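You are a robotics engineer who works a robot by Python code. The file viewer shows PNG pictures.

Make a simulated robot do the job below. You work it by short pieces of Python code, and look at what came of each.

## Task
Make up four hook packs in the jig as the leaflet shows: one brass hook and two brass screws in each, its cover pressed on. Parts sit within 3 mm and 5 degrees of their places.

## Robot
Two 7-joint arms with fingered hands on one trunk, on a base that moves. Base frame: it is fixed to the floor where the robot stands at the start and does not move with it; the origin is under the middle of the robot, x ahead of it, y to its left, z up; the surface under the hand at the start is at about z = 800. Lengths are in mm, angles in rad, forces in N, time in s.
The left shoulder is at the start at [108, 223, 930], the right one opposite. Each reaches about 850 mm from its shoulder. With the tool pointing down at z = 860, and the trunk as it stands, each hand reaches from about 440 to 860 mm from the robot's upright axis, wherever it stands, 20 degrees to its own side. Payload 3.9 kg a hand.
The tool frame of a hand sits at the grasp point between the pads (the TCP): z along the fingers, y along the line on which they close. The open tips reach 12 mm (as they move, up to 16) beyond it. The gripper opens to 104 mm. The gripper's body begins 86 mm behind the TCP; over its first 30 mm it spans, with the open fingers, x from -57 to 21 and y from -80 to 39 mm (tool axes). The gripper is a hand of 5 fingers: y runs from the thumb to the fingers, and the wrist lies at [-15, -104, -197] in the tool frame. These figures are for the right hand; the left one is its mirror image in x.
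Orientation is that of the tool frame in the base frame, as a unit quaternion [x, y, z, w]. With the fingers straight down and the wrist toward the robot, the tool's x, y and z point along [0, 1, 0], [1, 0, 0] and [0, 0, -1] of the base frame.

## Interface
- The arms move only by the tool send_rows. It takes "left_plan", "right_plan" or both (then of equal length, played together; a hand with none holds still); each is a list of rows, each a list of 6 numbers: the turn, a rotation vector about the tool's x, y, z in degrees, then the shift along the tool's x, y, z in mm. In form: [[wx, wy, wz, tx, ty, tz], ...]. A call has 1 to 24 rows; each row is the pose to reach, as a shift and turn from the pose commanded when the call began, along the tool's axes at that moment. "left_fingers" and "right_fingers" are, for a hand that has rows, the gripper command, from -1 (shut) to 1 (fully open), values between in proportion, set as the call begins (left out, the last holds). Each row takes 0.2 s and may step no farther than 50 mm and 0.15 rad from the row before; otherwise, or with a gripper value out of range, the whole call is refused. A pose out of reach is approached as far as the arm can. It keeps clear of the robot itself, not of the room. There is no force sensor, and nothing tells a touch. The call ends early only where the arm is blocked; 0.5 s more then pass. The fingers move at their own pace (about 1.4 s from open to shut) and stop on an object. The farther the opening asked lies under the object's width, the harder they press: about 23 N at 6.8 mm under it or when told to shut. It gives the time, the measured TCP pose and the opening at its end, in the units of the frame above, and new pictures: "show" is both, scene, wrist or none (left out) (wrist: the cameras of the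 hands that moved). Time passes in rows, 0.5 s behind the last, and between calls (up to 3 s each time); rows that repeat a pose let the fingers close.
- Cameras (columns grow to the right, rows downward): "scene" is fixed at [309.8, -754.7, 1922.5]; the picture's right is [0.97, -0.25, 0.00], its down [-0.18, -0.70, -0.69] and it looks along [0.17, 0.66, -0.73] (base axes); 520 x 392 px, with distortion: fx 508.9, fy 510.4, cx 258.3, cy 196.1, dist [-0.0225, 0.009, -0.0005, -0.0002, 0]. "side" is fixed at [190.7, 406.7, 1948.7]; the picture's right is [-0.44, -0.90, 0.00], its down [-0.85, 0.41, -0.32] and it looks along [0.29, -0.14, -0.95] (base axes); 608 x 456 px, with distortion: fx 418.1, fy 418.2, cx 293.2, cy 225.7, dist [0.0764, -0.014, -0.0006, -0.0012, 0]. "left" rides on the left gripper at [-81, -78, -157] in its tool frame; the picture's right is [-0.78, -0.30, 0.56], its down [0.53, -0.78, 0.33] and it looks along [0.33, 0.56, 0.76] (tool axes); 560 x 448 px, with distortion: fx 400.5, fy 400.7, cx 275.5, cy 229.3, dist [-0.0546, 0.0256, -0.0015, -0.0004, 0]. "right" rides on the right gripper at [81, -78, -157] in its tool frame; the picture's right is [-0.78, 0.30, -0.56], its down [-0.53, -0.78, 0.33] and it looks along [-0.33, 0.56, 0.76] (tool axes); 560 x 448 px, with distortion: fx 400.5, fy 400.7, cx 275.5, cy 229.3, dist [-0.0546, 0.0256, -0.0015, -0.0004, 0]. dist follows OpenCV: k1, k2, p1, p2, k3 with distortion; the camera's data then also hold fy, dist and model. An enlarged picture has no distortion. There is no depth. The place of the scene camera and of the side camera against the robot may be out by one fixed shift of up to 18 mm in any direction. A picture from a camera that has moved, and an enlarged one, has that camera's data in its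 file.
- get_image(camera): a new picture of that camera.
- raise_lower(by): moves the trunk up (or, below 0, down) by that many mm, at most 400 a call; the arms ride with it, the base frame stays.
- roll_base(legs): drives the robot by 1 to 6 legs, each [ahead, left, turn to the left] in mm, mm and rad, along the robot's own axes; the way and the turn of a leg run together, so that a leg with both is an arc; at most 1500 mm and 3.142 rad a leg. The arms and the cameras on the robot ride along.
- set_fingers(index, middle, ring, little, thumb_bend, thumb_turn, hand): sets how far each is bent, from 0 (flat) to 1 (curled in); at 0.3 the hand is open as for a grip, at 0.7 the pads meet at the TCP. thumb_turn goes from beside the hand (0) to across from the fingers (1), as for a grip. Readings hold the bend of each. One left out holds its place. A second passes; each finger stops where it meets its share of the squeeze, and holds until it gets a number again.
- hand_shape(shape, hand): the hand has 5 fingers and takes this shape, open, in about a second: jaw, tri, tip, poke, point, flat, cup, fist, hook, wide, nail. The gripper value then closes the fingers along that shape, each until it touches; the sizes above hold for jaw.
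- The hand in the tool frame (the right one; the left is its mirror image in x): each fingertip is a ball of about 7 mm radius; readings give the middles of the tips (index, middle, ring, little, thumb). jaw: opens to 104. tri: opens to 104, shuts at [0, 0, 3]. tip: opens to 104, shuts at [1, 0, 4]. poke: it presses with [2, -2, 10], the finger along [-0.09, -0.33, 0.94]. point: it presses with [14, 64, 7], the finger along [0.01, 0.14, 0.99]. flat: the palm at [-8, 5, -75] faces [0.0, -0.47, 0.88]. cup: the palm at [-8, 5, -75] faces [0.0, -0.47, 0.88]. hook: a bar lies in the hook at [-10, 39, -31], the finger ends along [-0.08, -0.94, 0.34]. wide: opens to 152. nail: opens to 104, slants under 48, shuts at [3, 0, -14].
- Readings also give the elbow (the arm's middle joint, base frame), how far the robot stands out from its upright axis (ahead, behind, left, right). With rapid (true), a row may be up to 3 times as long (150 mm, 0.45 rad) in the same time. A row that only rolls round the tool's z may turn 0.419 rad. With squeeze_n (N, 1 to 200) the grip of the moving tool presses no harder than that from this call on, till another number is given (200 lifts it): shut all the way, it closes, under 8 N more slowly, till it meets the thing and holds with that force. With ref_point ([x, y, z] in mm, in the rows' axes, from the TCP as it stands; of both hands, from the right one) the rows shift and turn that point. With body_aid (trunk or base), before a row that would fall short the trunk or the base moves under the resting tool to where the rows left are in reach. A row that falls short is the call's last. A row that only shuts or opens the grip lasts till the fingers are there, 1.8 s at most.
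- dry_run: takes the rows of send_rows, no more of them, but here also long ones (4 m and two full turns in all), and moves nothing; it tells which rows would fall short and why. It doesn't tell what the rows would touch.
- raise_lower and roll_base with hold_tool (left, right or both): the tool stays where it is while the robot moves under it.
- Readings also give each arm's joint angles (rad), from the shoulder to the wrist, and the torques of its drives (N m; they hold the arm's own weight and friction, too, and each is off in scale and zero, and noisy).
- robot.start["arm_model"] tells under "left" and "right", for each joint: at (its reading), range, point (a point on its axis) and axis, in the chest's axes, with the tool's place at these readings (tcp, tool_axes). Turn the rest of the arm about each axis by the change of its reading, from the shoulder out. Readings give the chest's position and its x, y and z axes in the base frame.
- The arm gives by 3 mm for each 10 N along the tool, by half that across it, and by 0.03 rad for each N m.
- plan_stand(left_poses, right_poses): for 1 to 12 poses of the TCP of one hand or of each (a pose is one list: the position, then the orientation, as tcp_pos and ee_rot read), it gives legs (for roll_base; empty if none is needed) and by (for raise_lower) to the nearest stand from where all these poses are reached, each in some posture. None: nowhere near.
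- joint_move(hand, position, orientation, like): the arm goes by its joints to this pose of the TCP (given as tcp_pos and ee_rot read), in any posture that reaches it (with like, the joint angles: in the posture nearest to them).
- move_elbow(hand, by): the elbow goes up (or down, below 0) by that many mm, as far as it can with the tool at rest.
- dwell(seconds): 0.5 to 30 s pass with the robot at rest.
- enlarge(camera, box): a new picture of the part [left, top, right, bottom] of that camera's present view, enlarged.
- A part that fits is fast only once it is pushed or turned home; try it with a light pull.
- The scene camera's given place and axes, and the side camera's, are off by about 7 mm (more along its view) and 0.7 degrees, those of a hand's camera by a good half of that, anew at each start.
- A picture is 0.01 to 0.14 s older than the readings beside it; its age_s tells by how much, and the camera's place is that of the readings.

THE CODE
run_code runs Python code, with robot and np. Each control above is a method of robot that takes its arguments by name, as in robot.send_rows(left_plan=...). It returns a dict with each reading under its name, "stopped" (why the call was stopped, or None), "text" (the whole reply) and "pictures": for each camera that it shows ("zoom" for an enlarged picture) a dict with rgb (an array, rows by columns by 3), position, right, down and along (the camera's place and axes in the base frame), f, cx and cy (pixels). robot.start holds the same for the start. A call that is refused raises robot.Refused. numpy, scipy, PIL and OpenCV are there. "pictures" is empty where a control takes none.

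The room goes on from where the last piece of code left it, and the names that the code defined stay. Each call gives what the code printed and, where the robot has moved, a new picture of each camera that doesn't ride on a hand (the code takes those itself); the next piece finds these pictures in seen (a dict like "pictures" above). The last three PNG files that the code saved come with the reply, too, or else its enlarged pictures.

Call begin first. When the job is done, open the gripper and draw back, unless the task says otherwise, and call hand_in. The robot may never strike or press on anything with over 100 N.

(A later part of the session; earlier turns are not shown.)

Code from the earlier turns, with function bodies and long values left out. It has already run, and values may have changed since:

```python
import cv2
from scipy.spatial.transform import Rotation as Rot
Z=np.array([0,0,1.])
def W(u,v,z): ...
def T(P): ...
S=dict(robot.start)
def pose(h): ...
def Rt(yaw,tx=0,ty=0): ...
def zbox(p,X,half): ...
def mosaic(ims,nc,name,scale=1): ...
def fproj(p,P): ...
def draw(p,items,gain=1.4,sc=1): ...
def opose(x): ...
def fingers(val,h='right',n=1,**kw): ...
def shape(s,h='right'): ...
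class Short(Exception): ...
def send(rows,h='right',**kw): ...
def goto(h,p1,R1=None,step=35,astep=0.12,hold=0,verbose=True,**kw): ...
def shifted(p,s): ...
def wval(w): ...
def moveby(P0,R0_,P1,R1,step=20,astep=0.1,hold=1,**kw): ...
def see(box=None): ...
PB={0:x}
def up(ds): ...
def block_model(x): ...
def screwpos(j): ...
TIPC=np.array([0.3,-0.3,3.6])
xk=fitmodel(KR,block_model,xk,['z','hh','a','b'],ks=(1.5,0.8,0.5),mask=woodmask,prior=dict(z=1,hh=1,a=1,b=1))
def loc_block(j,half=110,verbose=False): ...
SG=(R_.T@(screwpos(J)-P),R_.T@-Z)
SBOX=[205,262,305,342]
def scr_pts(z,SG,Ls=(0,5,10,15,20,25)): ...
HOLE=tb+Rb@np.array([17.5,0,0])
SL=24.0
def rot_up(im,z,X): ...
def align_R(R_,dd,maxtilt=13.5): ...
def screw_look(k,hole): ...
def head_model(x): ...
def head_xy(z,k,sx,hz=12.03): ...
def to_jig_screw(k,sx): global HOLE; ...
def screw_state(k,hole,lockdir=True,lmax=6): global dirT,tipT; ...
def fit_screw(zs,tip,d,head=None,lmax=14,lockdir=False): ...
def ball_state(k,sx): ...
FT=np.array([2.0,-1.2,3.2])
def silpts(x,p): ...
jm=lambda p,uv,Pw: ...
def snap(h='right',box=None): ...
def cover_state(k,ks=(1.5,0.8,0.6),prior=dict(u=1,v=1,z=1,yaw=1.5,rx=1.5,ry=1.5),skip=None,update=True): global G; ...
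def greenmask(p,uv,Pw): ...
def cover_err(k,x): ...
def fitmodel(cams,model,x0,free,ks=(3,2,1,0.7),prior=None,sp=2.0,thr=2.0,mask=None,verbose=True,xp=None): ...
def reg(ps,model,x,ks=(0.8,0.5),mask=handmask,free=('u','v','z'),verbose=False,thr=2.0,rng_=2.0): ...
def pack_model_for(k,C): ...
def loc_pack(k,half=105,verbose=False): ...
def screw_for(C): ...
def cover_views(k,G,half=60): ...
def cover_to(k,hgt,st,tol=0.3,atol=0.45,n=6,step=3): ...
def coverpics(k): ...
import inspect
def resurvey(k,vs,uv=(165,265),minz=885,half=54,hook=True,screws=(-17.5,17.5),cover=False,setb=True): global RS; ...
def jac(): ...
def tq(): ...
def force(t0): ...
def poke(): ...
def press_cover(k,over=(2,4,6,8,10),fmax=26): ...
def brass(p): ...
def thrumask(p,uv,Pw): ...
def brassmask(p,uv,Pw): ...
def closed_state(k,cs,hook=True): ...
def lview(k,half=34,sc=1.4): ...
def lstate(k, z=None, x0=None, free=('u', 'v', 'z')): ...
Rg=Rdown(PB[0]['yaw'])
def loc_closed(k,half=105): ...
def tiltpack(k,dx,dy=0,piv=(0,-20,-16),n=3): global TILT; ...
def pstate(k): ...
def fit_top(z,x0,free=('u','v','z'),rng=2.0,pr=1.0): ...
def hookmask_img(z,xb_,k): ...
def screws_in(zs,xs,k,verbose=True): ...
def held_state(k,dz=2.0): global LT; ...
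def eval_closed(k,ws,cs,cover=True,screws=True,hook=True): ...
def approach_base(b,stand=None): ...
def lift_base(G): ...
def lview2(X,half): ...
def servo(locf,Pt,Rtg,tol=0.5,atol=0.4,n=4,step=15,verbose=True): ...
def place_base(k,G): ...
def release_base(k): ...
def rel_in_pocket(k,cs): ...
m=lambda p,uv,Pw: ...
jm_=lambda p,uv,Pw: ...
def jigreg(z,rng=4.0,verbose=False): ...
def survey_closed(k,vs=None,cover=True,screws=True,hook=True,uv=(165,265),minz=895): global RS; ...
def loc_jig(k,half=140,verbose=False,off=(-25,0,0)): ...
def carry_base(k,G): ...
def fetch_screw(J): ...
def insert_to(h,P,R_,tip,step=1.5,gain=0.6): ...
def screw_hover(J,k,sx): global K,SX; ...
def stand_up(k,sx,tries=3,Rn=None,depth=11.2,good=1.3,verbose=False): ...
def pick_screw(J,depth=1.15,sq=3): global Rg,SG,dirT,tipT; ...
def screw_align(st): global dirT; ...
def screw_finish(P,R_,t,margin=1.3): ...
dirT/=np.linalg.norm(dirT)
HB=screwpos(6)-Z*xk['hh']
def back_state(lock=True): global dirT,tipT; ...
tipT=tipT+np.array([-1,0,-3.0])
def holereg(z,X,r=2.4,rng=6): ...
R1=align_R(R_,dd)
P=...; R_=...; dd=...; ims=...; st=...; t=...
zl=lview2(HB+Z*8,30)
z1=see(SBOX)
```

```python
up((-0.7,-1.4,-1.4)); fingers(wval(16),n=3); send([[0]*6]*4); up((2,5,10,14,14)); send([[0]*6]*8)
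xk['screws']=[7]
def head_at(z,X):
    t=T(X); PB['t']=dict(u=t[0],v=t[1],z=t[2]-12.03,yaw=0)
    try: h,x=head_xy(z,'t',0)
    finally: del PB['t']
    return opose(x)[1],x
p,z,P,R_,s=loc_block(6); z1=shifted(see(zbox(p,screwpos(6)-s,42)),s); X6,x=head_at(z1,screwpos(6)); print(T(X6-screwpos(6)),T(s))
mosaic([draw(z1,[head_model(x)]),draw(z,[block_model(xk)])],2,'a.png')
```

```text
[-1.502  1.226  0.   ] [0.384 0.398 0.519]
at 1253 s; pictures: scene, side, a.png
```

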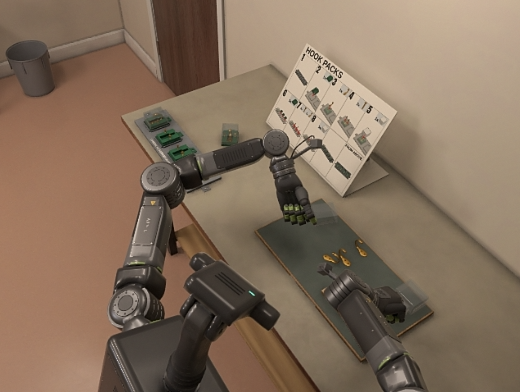

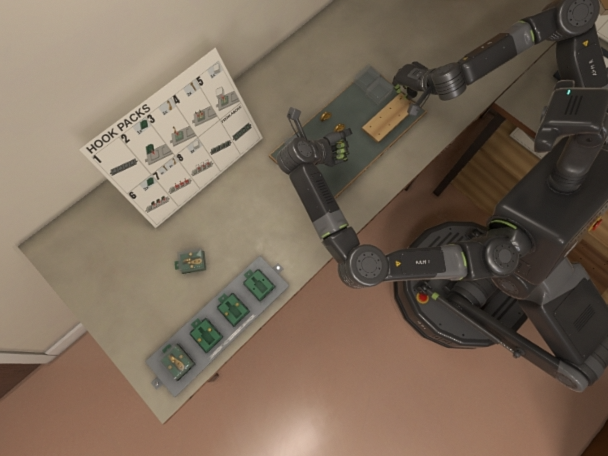

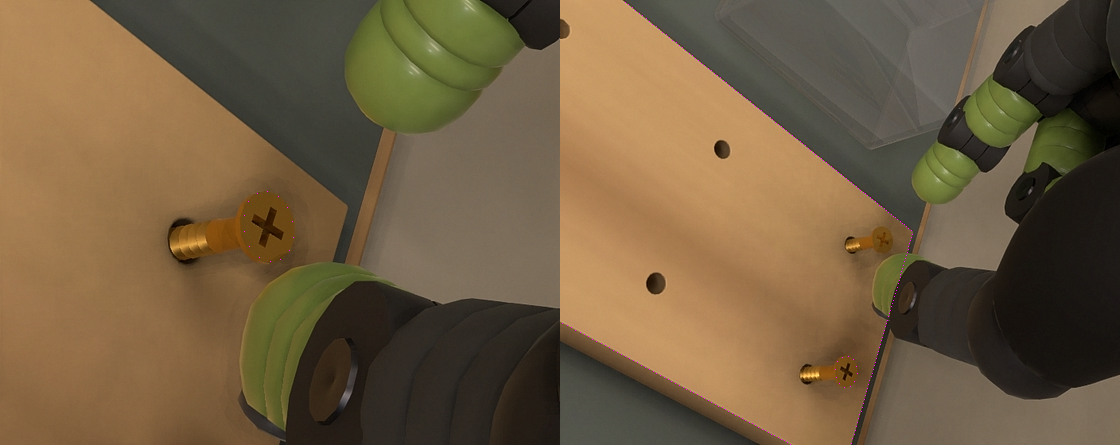

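```python
def pick_screw(J,depth=1.15,sq=3,X=None,xo=0.9,hover=True):
    global SG,tipT,dirT,Rg
    X=screwpos(J) if X is None else X; t=T(X); Rg=Rt(0.6,0,-10)
    if hover: goto('right',X+Z*30-Rg@TIPC,Rg,hold=1,verbose=False)
    lf=lambda: loc_block(J); Pg=X-Z*depth-Rg@(TIPC+[xo-0.3,0,0])
    servo(lf,Pg+Z*9,Rg,n=2,tol=0.7,step=8)
    for rep in range(4):
        p,z,P,R_,s=servo(lf,Pg,Rg,step=5,n=3,tol=0.45 if rep==0 else 0.22); SG=(R_.T@(X-P),R_.T@-Z)
        if abs(3.6-SG[0][2]-depth)<0.36 and abs(SG[0][0]-xo)<0.35 and abs(SG[0][1]+0.3)<0.8: break
    z1=see(SBOX); a=[draw(z1,[scr_pts(z1,SG)])]
    fingers(-1,n=1,squeeze_n=sq); send([[0]*6]*5); print(SG,S['right_fingertips'][0],S['right_fingertips'][4])
    z1=see(SBOX); a.append(draw(z1,[scr_pts(z1,SG)]))
    up((2,4,7,10,14,20,28,28)); z1=see(SBOX); a.append(draw(z1,[scr_pts(z1,SG)])); print(S['right_fingertips'][0],S['right_fingertips'][4])
    tipT=SG[0]+SG[1]*(SL-1)+np.array([0,-0.5,0]); dirT=SG[1].copy(); xk['screws']=[j for j in xk['screws'] if j!=J]
    return a
ims=pick_screw(6,X=X6,hover=False); P,R_=pose('right'); zl=lview2(P-Z*8,30); mosaic(ims+[rot_up(draw(zl,[],gain=1.8),zl,P-Z*8)],2,'a.png')
```

```text
servo it 1 err [-0.189  0.248  0.702] [-0.124 -0.162  0.016] shift [ 0.594  0.382 -0.126]
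servo it 3 err [ 0.169 -0.154  0.083] [-0.21  -0.199 -0.038] shift [ 0.293  0.286 -0.115]
(array([ 0.877, -0.476,  2.518]), array([ 0.177, -0.003,  0.984])) [0.2, 5.5, 4.0] [0.5, -12.3, 4.3]
[0.2, 5.5, 4.0] [0.0, -11.6, 2.7]
at 1261 s; pictures: scene, side, a.png
```

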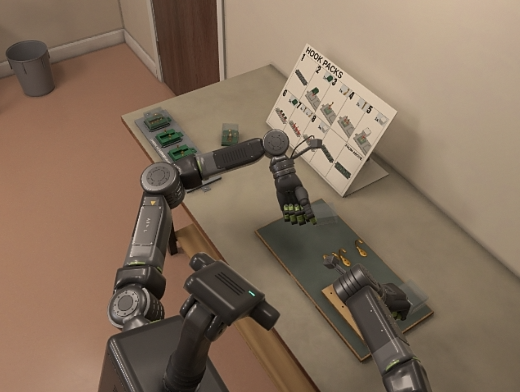

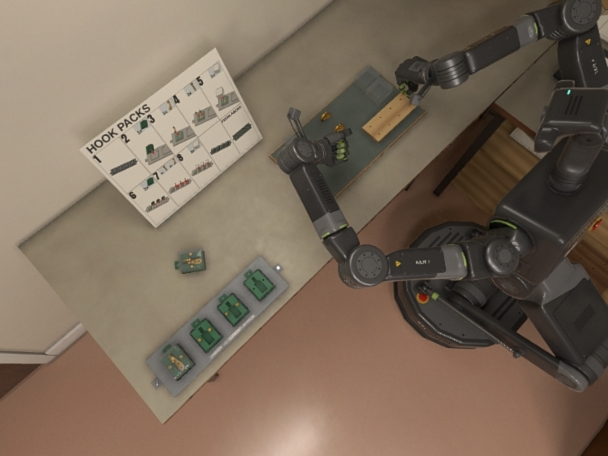

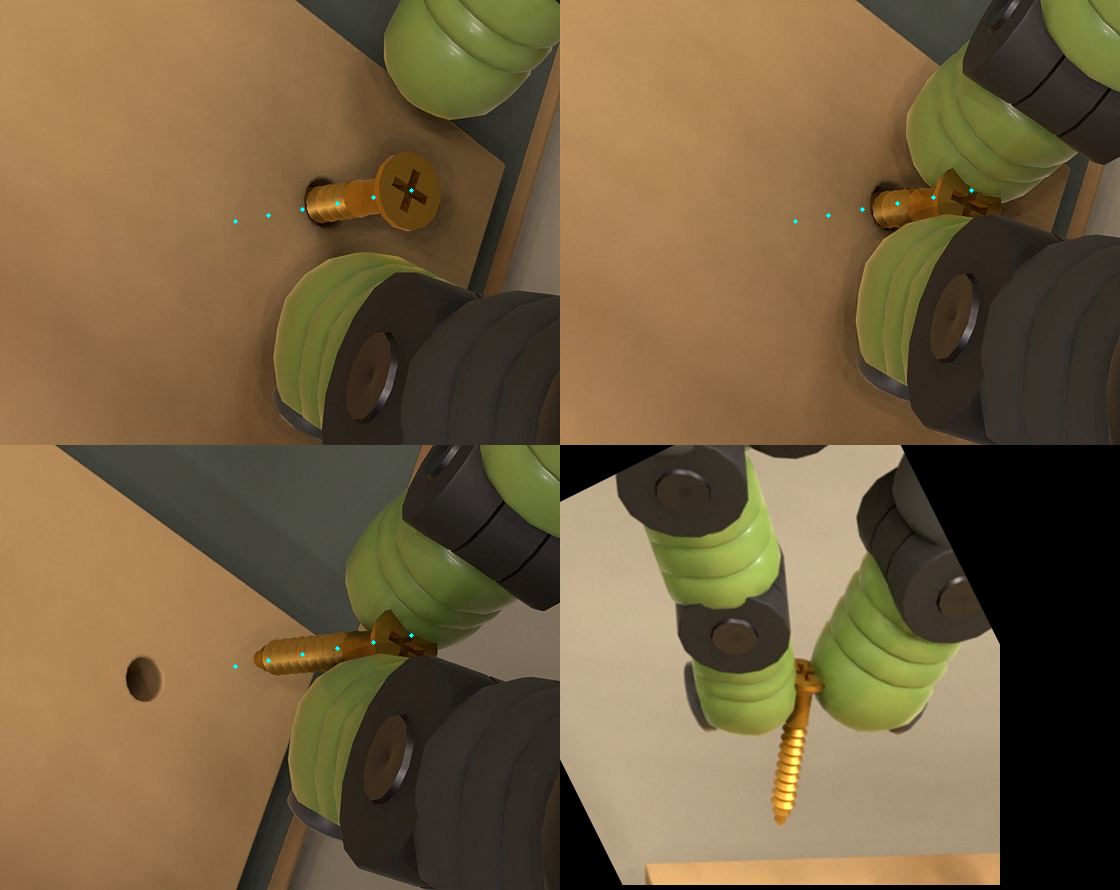

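```python
tipT=np.array([2.5,1.2,26.]); dirT=tipT-np.array([0.5,-2.5,2.5]); dirT/=np.linalg.norm(dirT)
st=back_state(); st=back_state(False); st=back_state(False); print('head',tipT-dirT*24); im0=st[4]
K,SX=3,17.5
st=to_jig_screw(K,SX)
for i in range(3): st=screw_state(K,HOLE,False,14)
mosaic(im0+st[4],4,'a.png')
```

```text
shifts [0.2 0.1 0.1] [ 1.6 -1.1  0. ] q 25 25 tip-hole [ 0.256 -0.184 17.863] lean [ 9.116 -5.122] med 0.06 tipT [ 3.943  1.087 26.659]
shifts [0.2 0.1 0.1] [ 1.6 -1.1  0. ] q 25 25 tip-hole [ 0.087  0.226 18.143] lean [6.387 1.149] med 0.07 tipT [ 4.295  0.92  26.31 ]
shifts [0.2 0.1 0.1] [ 1.6 -1.1  0. ] q 25 25 tip-hole [ 0.059  0.191 18.112] lean [5.891 0.904] med 0.07 tipT [ 4.26   0.889 26.347]
head [-0.294 -1.501  2.905]
base [-32.67  287.781  -0.066]
tip-hole [ 0.993 -1.866 31.741] lean [5.642 1.139] med 0.09 tipT [ 3.597  0.959 25.696] head [-0.958 -1.431  2.254]
tip-hole [ 0.827 -1.675 31.833] lean [5.642 1.139] med 0.08 tipT [ 3.771  0.799 25.572] head [-0.783 -1.591  2.13 ]
tip-hole [ 0.966 -2.162 31.631] lean [ 4.961 -2.146] med 0.08 tipT [ 3.325  0.931 25.851] head [ 0.12  -1.158  2.158]
tip-hole [ 0.818 -1.834 31.931] lean [ 7.045 -4.107] med 0.10 tipT [ 3.595  0.793 25.509] head [ 1.233 -2.16   1.809]
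tip-hole [ 0.839 -1.823 31.94 ] lean [ 7.255 -4.178] med 0.09 tipT [ 3.604  0.808 25.497] head [ 1.274 -2.232  1.804]
at 1268 s; pictures: scene, side, a.png
```

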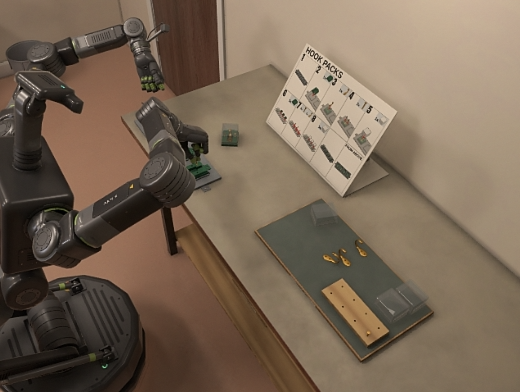

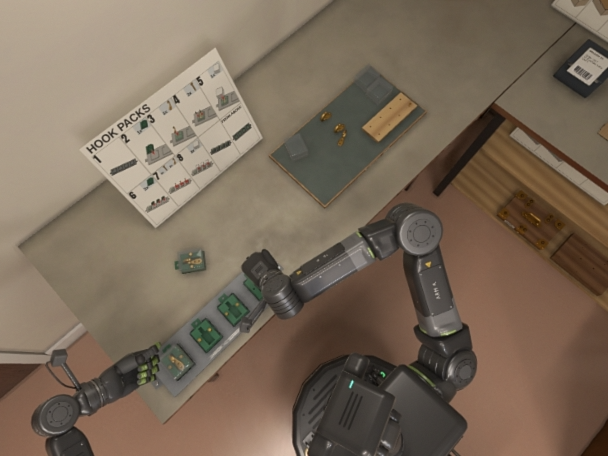

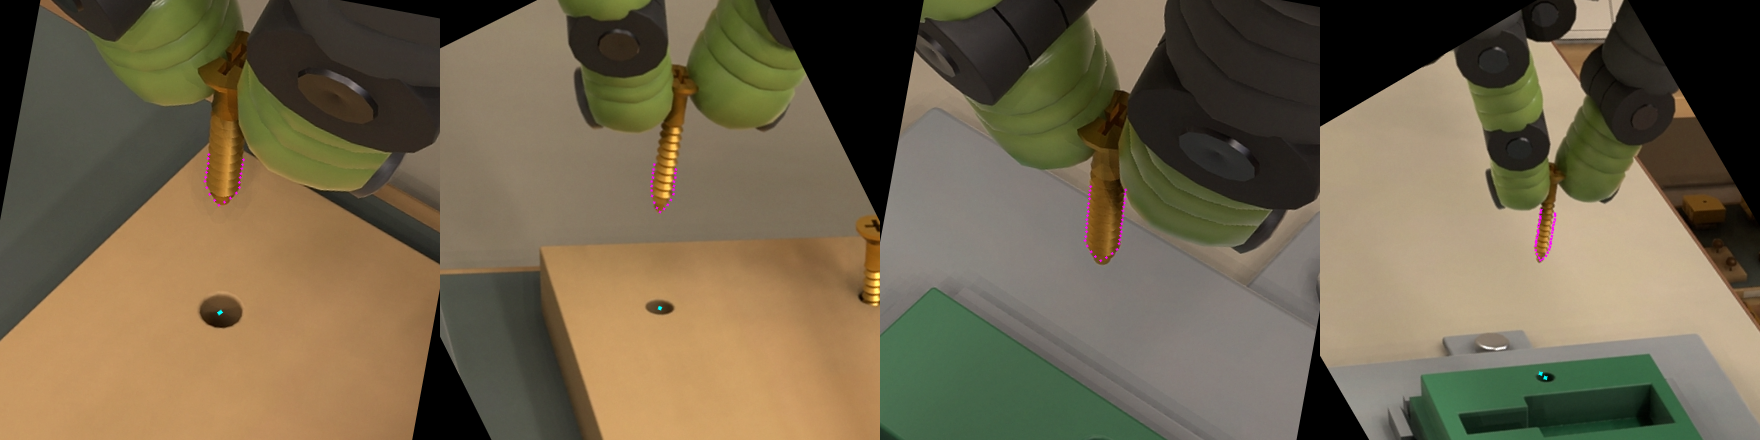

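```python
st=screw_align(st); P,R_,t=st[:3]
P,R_,t,i1=insert_to(-4,P,R_,t,gain=0)
mosaic(st[4]+i1,4,'a.png')
```

```text
tip-hole [-0.211  0.346 28.124] lean [ 0.102 -0.029] med 0.10 tipT [ 3.315  1.149 26.265] head [ 0.985 -1.892  2.573]
tip-hole [-0.225  0.321 28.189] lean [-2.101  2.512] med 0.08 tipT [ 3.279  1.129 26.221] head [-0.133 -1.008  2.561]
tip-hole [-0.288  0.523 28.368] lean [ 0.332 -0.241] med 0.11 tipT [ 3.465  1.051 26.032] head [ 1.227 -2.084  2.343]
tip-hole [-0.226  0.347 28.213] lean [-2.103  2.884] med 0.09 tipT [ 3.305  1.127 26.194] head [-0.261 -1.012  2.557]
tip-hole [-0.247  0.336 28.001] lean [-0.999  1.243] med 0.09 tipT [ 3.311  1.137 26.419] head [ 0.439 -1.453  2.732]
tip-hole [0.108 0.038 8.221] lean [-0.227  0.047] med 0.08 tipT [ 3.627  0.854 25.596] head [ 0.755 -1.737  1.909]
tip-hole [-1.122  0.267  1.745] lean [-0.351  0.061] med 0.04 tipT [ 4.123  0.541 25.627] head [ 1.251 -2.049  1.94 ]
tip-hole [0.872 0.442 2.37 ] lean [-0.327 -0.025] med 0.05 tipT [ 4.082  0.609 25.747] head [ 1.211 -1.982  2.061]
tip-hole [-0.109  0.149  2.405] lean [-0.242  0.009] med 0.06 tipT [ 4.048  0.603 25.602] head [ 1.176 -1.988  1.916]
expected tip-hole [-0.421  0.164 -4.105] [0.2, 5.5, 4.0] [0.0, -10.9, 2.4]
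at 1275 s; pictures: scene, side, a.png
```

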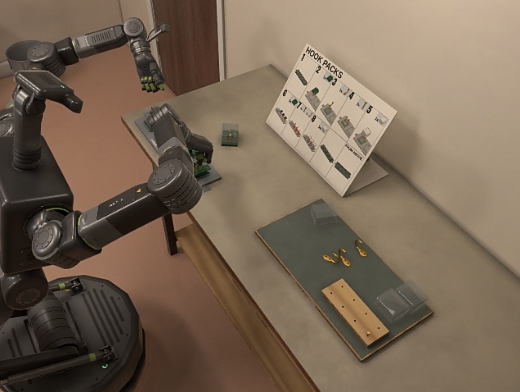

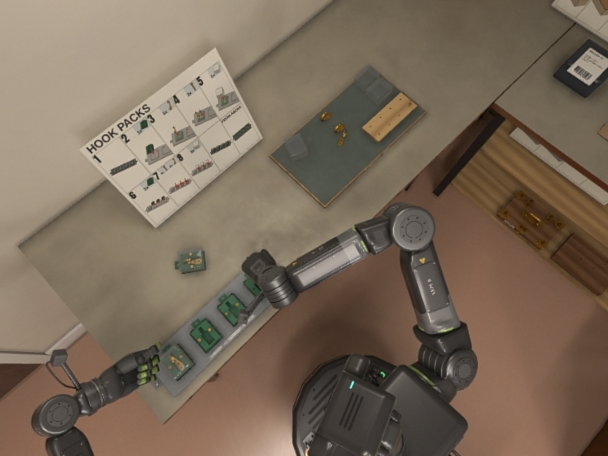

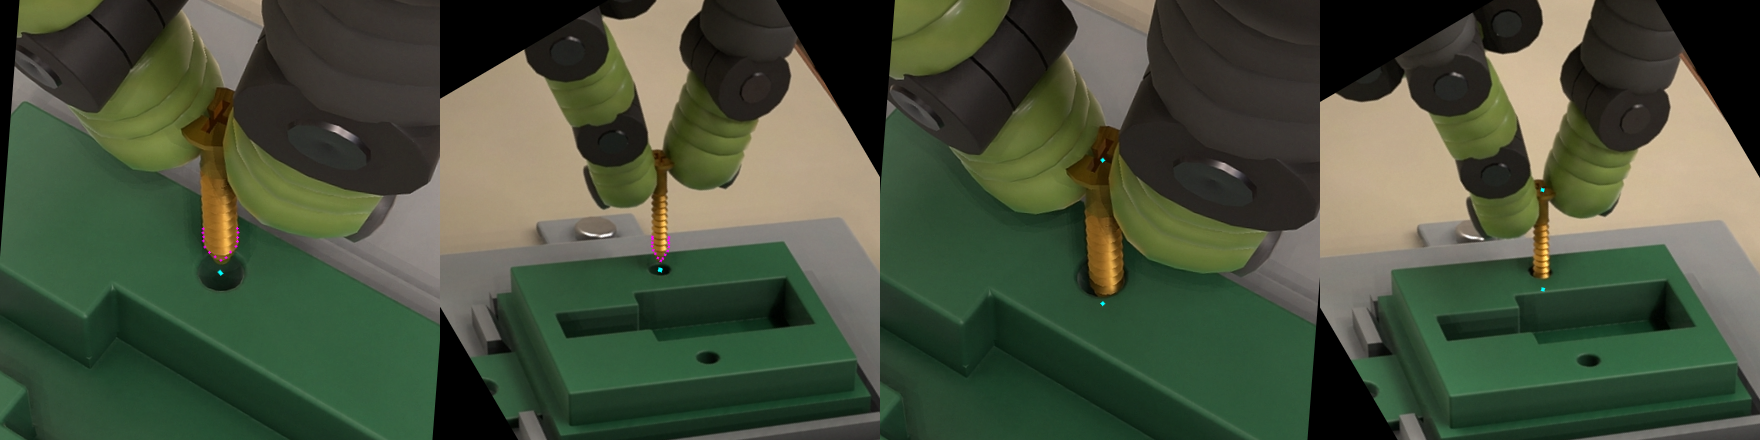

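```python
n,ims=screw_finish(P,R_,t,margin=1.2)
up((10,25,40)); i2=fetch_screw(7); P,R_=pose('right'); zl=lview2(P-Z*8,30)
mosaic(ims+[i2[2],rot_up(draw(zl,[],gain=1.8),zl,P-Z*8)],3,'a.png')
```

```text
insert to -11.7
expected tip-hole [ 0.264  0.19  -9.628] [0.2, 5.5, 4.0] [0.0, -10.9, 2.4]
expected tip-hole [ -0.328   0.032 -11.765] [0.2, 5.5, 4.0] [0.0, -10.9, 2.4]
head [-2.004 -1.98 ] rim [-0.259 -0.53 ] lean [-8.332 -6.921] ball [-1.044  0.719 30.743] bottom 23.94
LEAN 10.8 tip [1.486 0.919]
base [  42.486 -410.311    0.048]
servo it 2 err [ 1.034  0.307 -0.421] [ 0.159 -0.441 -0.158] shift [ 0.46   0.781 -0.421]
servo it 3 err [ 0.072 -0.688 -0.044] [-0.28   0.015 -0.172] shift [ 0.468 -0.014  0.496]
servo it 3 err [-0.178  0.385  0.389] [-0.277 -0.124 -0.172] shift [ 0.4   -0.063  0.212]
servo it 3 err [ 0.201 -0.416  0.198] [-0.224 -0.068 -0.139] shift [-0.022  0.017  0.529]
(array([ 1.155, -0.501,  2.585]), array([ 0.178, -0.001,  0.984])) [1.2, 6.7, 4.5] [0.0, -11.0, 3.6]
[1.2, 6.7, 4.5] [0.9, -9.2, 3.8]
at 1306 s; pictures: scene, side, a.png
```

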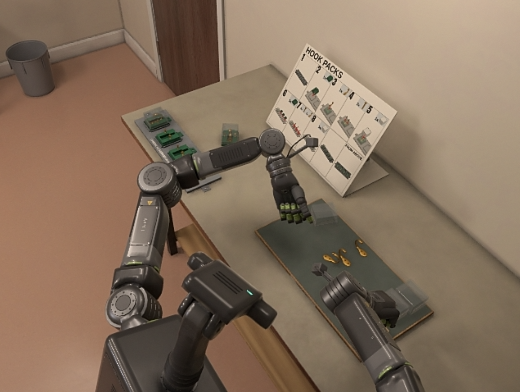

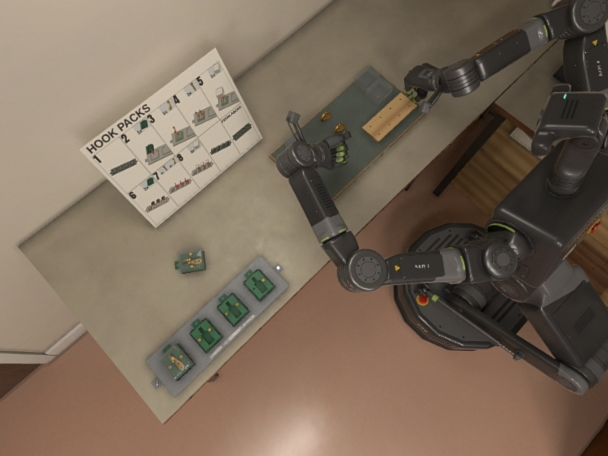

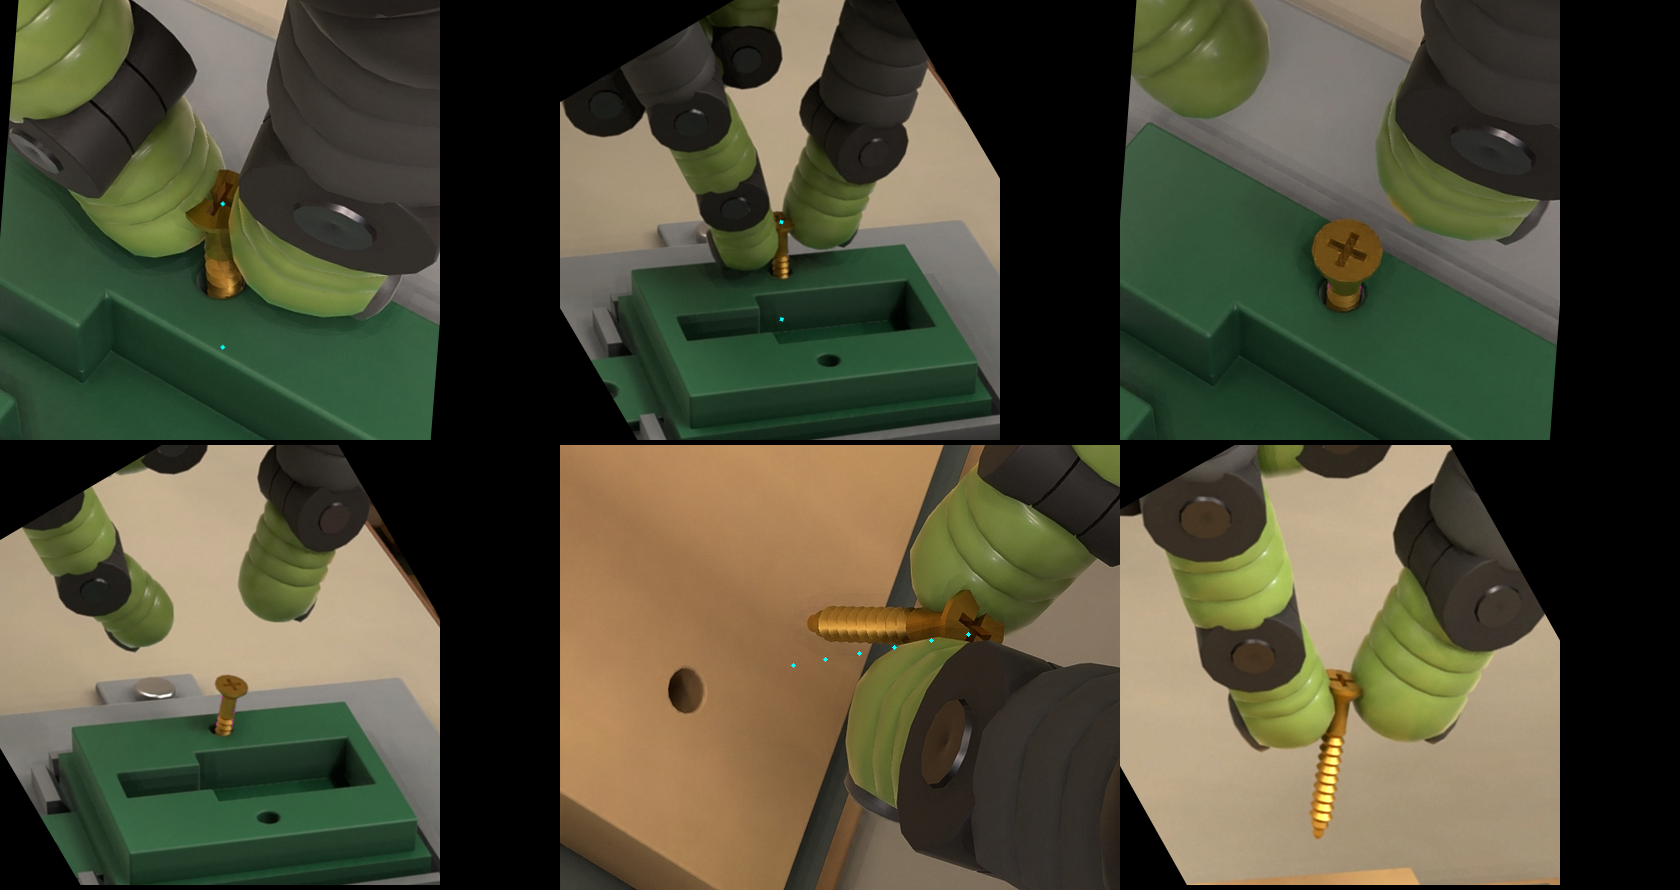

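```python
HB=screwpos(7)-Z*xk['hh']
tipT=np.array([6.,3.0,25.]); dirT=tipT-np.array([1,-1,1.8]); dirT/=np.linalg.norm(dirT)
st=back_state(); st=back_state(False); print('head',tipT-dirT*24); im0=st[4]
K,SX=3,-17.5
st=to_jig_screw(K,SX)
for i in range(3): st=screw_state(K,HOLE,False,14)
mosaic(im0+st[4],4,'a.png')
```

```text
shifts [0.7 0.7 0.2] [-0.6 -0.8  1. ] q 25 25 tip-hole [ 4.613  1.451 18.956] lean [9.543 1.834] med 0.07 tipT [ 6.587  3.366 25.314]
shifts [0.8 0.7 0.2] [-0.5 -0.8  1.1] q 25 25 tip-hole [ 4.61   1.791 19.205] lean [8.123 8.348] med 0.08 tipT [ 6.877  3.355 25.016]
head [-0.769 -0.056  2.524]
base [-42.171 285.4     0.335]
tip-hole [-1.444 -1.785 34.057] lean [8.278 8.747] med 0.08 tipT [ 7.043  1.831 23.24 ] head [-0.603 -1.58   0.747]
tip-hole [-1.411 -1.8   34.187] lean [8.278 8.747] med 0.05 tipT [ 6.999  1.872 23.131] head [-0.647 -1.539  0.639]
tip-hole [-1.607 -2.134 33.92 ] lean [2.247 5.709] med 0.06 tipT [ 6.72   1.667 23.448] head [0.231 0.798 0.359]
tip-hole [-1.623 -2.192 34.043] lean [2.22 5.46] med 0.07 tipT [ 6.644  1.648 23.332] head [0.256 0.792 0.214]
tip-hole [-1.707 -1.947 34.015] lean [4.696 2.901] med 0.09 tipT [ 6.894  1.562 23.303] head [ 1.57  -0.319 -0.023]
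at 1313 s; pictures: scene, side, a.png
```

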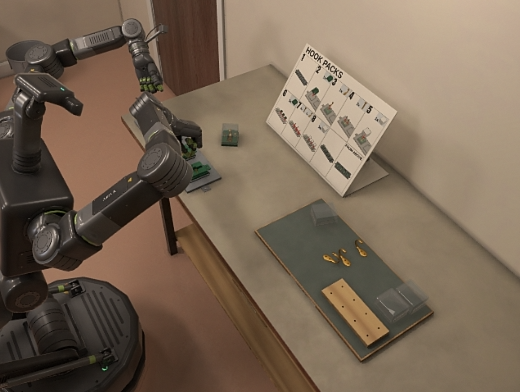

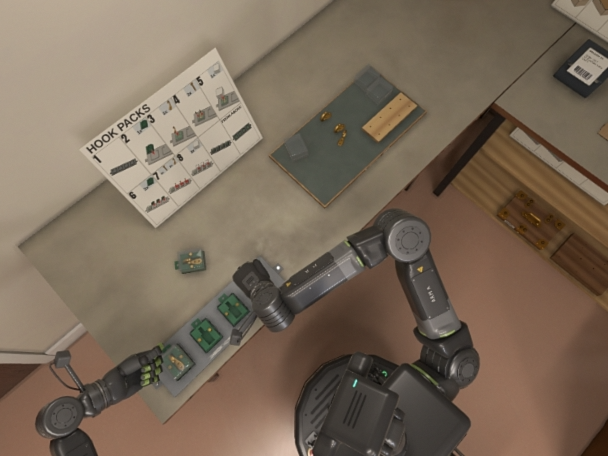

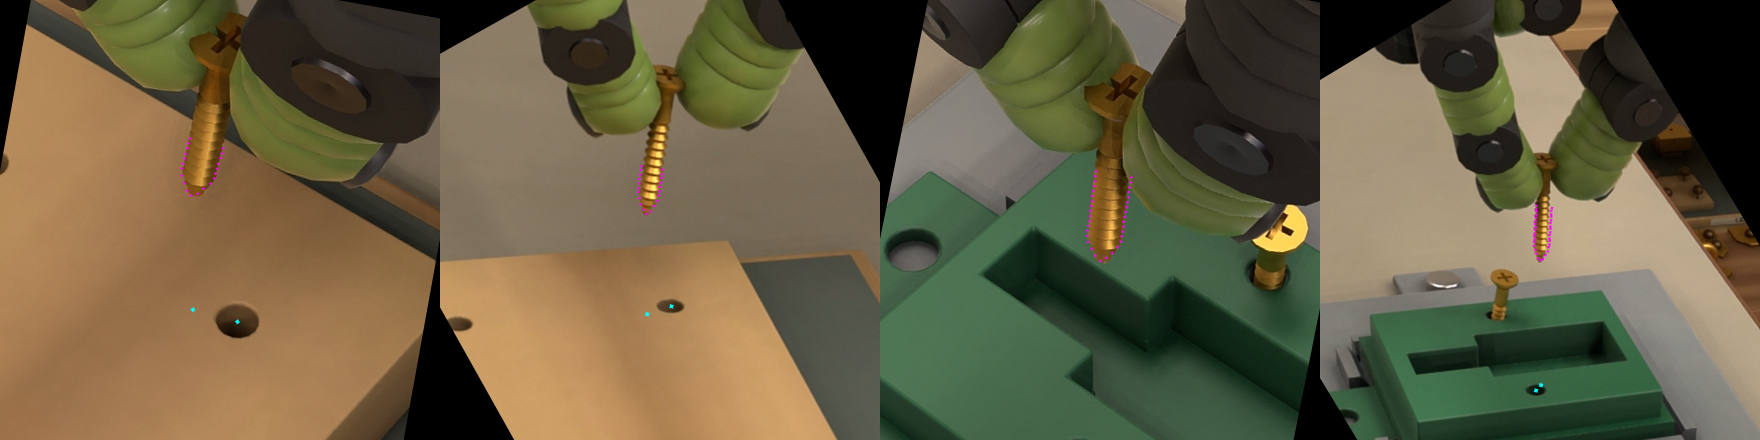

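```python
st=screw_align(st); P,R_,t=st[:3]
P,R_,t,i1=insert_to(-4,P,R_,t,gain=0)
mosaic(st[4]+i1,4,'a.png')
```

```text
tip-hole [-0.777  1.078 27.699] lean [-0.01  -0.179] med 0.04 tipT [ 6.76   1.403 23.146] head [ 1.436 -0.478 -0.18 ]
tip-hole [-0.827  1.115 27.837] lean [-3.292  3.493] med 0.06 tipT [ 6.764  1.349 23.02 ] head [-0.076  0.831  0.021]
tip-hole [-0.832  1.061 27.79 ] lean [-3.207  3.045] med 0.07 tipT [ 6.724  1.344 23.069] head [0.065 0.791 0.018]
tip-hole [-0.844  1.213 27.903] lean [-0.623  0.313] med 0.08 tipT [ 6.848  1.324 22.926] head [ 1.316 -0.303 -0.371]
tip-hole [-0.805  1.027 27.662] lean [-1.916  1.68 ] med 0.03 tipT [ 6.719  1.383 23.201] head [0.621 0.293 0.014]
tip-hole [-1.953  1.516 11.077] lean [-0.191  1.749] med 0.08 tipT [ 7.059 -1.128 20.8  ] head [ 0.96  -2.218 -2.386]
tip-hole [-0.901 -0.732  2.913] lean [-0.284  1.677] med 0.04 tipT [ 6.827 -1.268 20.28 ] head [ 0.728 -2.358 -2.907]
tip-hole [0.592 0.235 2.597] lean [-0.265  1.734] med 0.04 tipT [ 6.842 -1.272 20.298] head [ 0.744 -2.363 -2.888]
tip-hole [-0.582  0.357  1.449] lean [-0.249  1.627] med 0.11 tipT [ 7.196 -1.326 20.035] head [ 1.098 -2.416 -3.152]
tip-hole [ 0.838 -0.171  2.085] lean [-0.313  1.6  ] med 0.05 tipT [ 7.178 -1.297 20.322] head [ 1.08  -2.387 -2.865]
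tip-hole [-0.414  0.021  2.538] lean [-0.367  1.62 ] med 0.05 tipT [ 6.988 -1.11  20.608] head [ 0.889 -2.2   -2.578]
tip-hole [-0.113  0.142  1.607] lean [-0.282  1.692] med 0.04 tipT [ 7.1   -1.222 20.404] head [ 1.001 -2.312 -2.782]
expected tip-hole [ 0.137  0.137 -3.408] [0.5, 5.9, 3.6] [-0.7, -8.7, 2.1]
at 1321 s; pictures: scene, side, a.png
```

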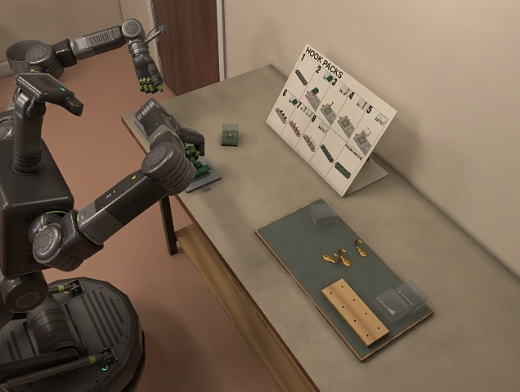

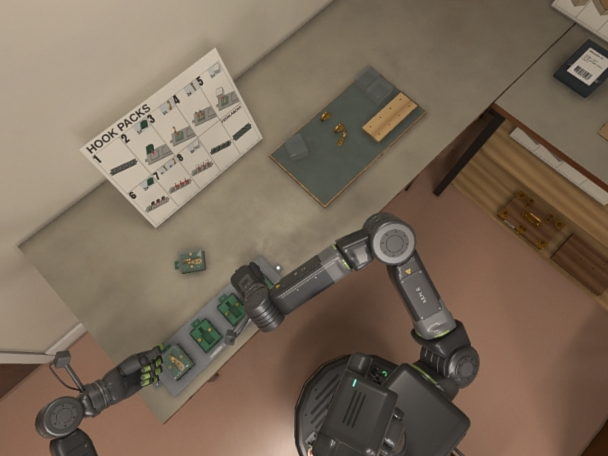

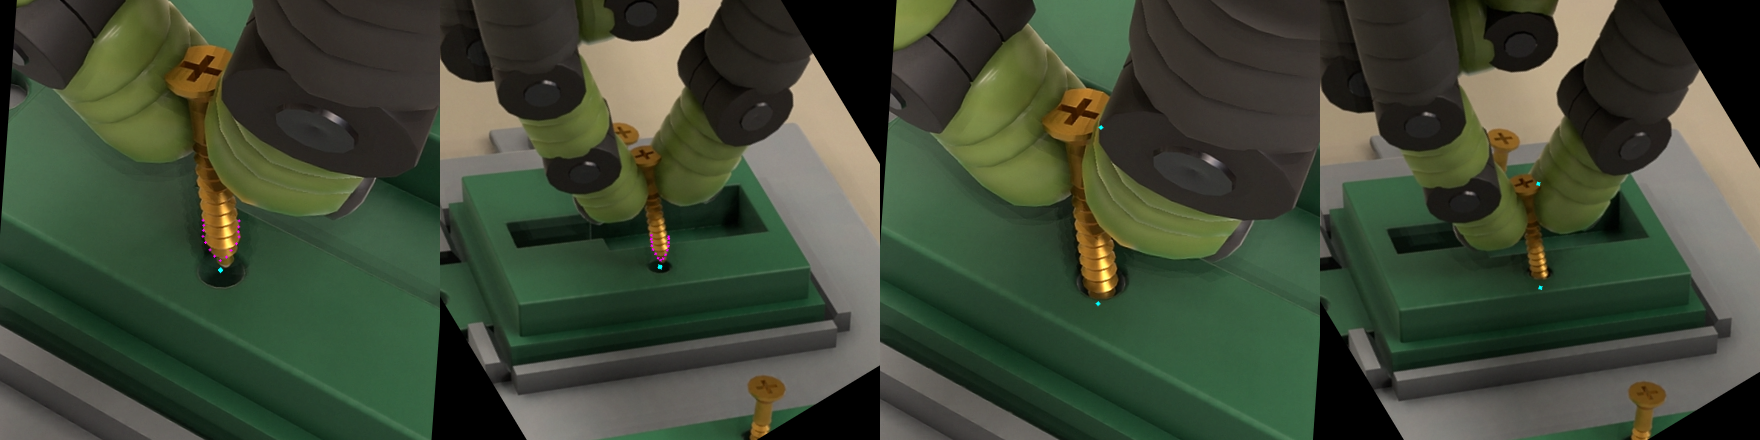

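```python
dd=W(-np.sin(np.radians(7.2)),0,-np.cos(np.radians(7.2))); dirT=R_.T@dd
Rr=Rot.from_rotvec(np.cross(dd,-Z)).as_matrix(); piv=t-dd*2.0
rows=[]
for f in np.linspace(0,1,8)[1:]:
    Rf=Rot.from_rotvec(np.cross(dd,-Z)*f).as_matrix(); P1=piv+Rf@(P-piv)-Z*0.8*f
    rows.append([*map(float,np.degrees(Rot.from_matrix(R_.T@Rf@R_).as_rotvec())),*map(float,R_.T@(P1-P))])
send(rows+[rows[-1]]*2); P,R_,t,i1=screw_look(K,HOLE); mosaic(i1,2,'a.png')
```

```text
expected tip-hole [ 0.877 -0.102 -4.603] [0.5, 5.9, 3.6] [1.4, -9.0, 2.4]
at 1323 s; pictures: scene, side, a.png
```

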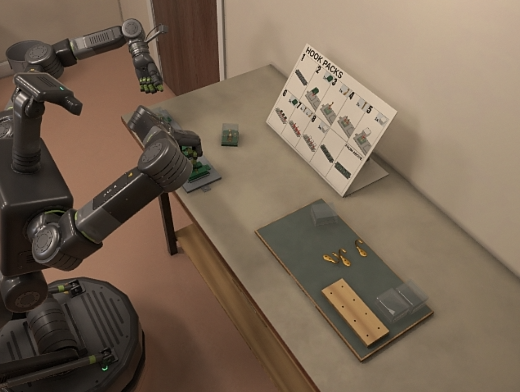

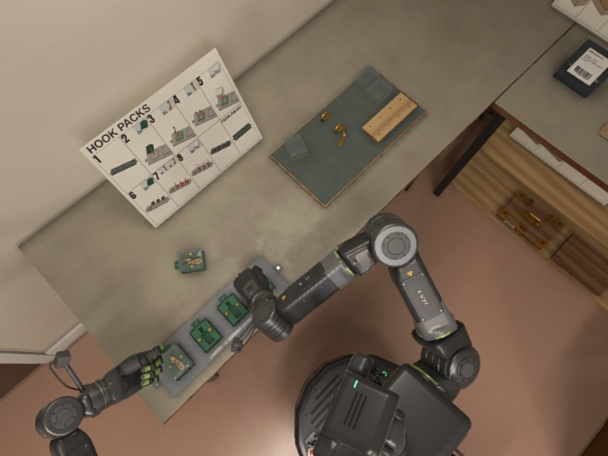

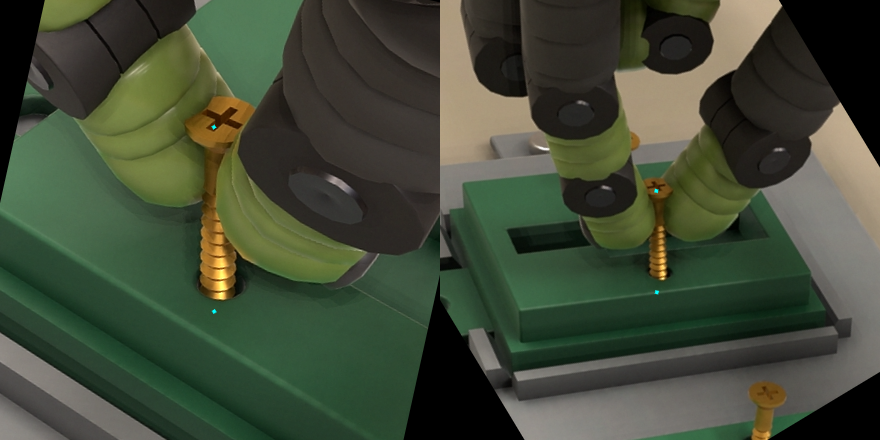

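```python
tipT=tipT+R_.T@W(-0.4,0,0); t=P+R_@tipT
n,ims=screw_finish(P,R_,t,margin=2.0); mosaic(ims,4,'a.png')
```

```text
insert to -9.2
expected tip-hole [-0.132 -0.836 -7.456] [0.5, 5.9, 3.6] [1.4, -9.0, 2.4]
expected tip-hole [-0.331 -0.061 -8.355] [0.5, 5.9, 3.6] [1.4, -9.0, 2.4]
head [-1.385  0.281] rim [-0.32   0.213] lean [-5.086  0.324] ball [ 0.726 -0.923 28.61 ] bottom 21.81
LEAN 5.1 tip [0.746 0.145]
at 1332 s; pictures: scene, side, a.png
```

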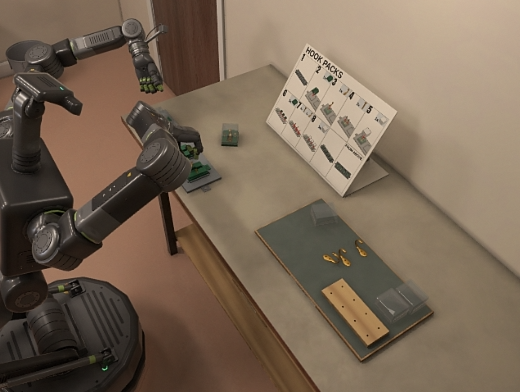

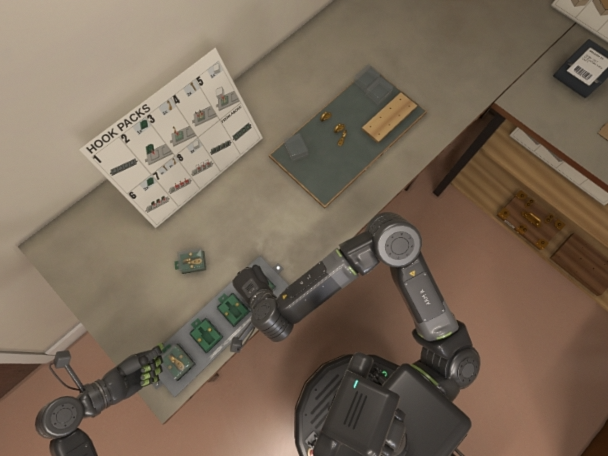

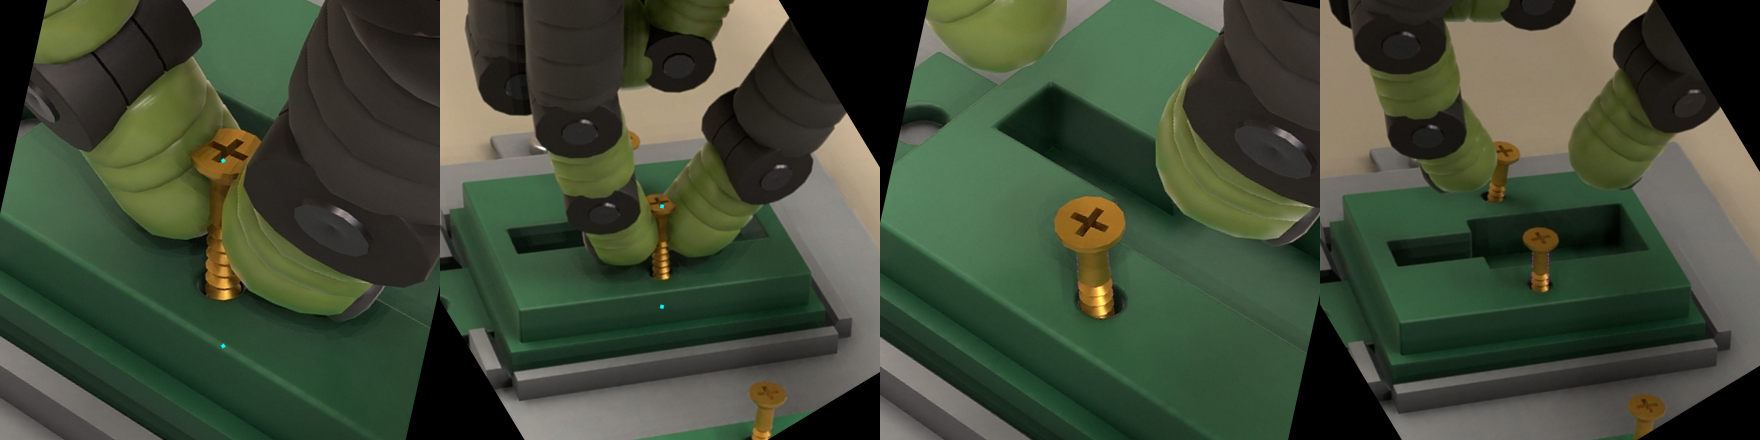

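```python
n1,i1=stand_up(3,-17.5,tries=3)
n2,i2=stand_up(3,17.5,tries=3)
mosaic(i1[-1]+i2[-1],4,'a.png')
```

```text
Traceback (most recent call last):
  File "code185", line 1, in <module>
    n1,i1=stand_up(3,-17.5,tries=3)
          ~~~~~~~~^^^^^^^^^^^^^^^^^
  File "code162", line 11, in stand_up
    poke(); P,R_=pose('right')
    ~~~~^^
  File "code113", line 5, in poke
    if np.linalg.norm(np.array(S['right_fingertips'][0])-FT)>2.5: raise Short('poke tip off %s'%S['right_fingertips'][0])
                                                                  ^^^^^^^^^^^^^^^^^^^^^^^^^^^^^^^^^^^^^^^^^^^^^^^^^^^^^^^
Short: poke tip off [1.5, 1.6, 2.9]
at 1339 s; pictures: scene, side
```

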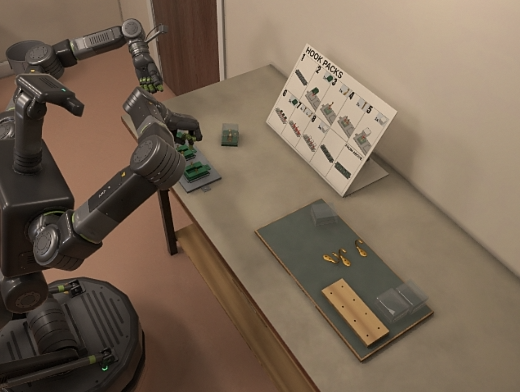

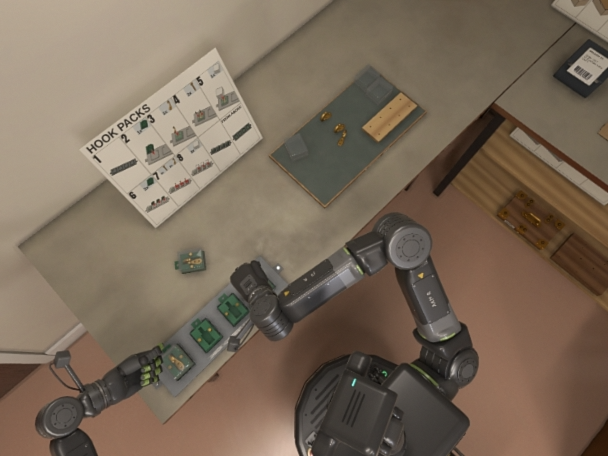

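```python
def poke():
    if S['right_shape']!='poke' or np.linalg.norm(np.array(S['right_fingertips'][0])-[2,-1,3.2])>4.5:
        shape('tip'); fingers(wval(14),n=3); shape('poke')
    send([[0]*6]*2,squeeze_n=200)
    if np.linalg.norm(np.array(S['right_fingertips'][0])-[2,-1,3.2])>4.5: raise Short('poke tip off %s'%S['right_fingertips'][0])
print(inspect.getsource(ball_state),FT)
n1,i1=stand_up(3,-17.5,tries=3)
n2,i2=stand_up(3,17.5,tries=3)
mosaic(i1[-1]+i2[-1],4,'a.png')
```

```text
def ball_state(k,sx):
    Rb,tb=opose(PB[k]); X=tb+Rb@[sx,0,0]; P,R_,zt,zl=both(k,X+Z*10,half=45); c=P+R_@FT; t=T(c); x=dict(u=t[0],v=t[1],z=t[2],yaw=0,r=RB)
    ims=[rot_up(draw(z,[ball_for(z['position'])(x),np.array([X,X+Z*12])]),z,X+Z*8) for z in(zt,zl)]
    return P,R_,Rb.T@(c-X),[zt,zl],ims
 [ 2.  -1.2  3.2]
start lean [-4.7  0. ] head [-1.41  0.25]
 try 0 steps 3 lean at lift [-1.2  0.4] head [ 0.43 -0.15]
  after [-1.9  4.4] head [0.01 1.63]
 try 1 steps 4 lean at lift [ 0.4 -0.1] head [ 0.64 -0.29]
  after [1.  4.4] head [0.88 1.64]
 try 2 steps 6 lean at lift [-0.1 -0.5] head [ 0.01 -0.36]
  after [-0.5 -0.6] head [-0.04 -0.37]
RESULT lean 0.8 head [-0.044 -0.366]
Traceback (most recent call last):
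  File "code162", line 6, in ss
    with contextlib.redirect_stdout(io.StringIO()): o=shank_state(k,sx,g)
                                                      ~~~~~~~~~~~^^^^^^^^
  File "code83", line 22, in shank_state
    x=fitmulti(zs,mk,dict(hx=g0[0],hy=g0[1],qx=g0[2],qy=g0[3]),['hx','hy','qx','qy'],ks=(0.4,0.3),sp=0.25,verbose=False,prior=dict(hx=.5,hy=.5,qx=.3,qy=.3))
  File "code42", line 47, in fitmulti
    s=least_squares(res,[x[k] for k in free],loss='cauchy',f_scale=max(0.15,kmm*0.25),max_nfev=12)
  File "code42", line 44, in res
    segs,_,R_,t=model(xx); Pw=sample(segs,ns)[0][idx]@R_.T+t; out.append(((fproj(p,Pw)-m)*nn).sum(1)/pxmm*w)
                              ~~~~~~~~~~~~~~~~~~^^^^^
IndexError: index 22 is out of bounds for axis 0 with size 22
at 1383 s; pictures: scene, side, 4636_zoom.png, 4637_zoom.png, 4639_zoom.png
```

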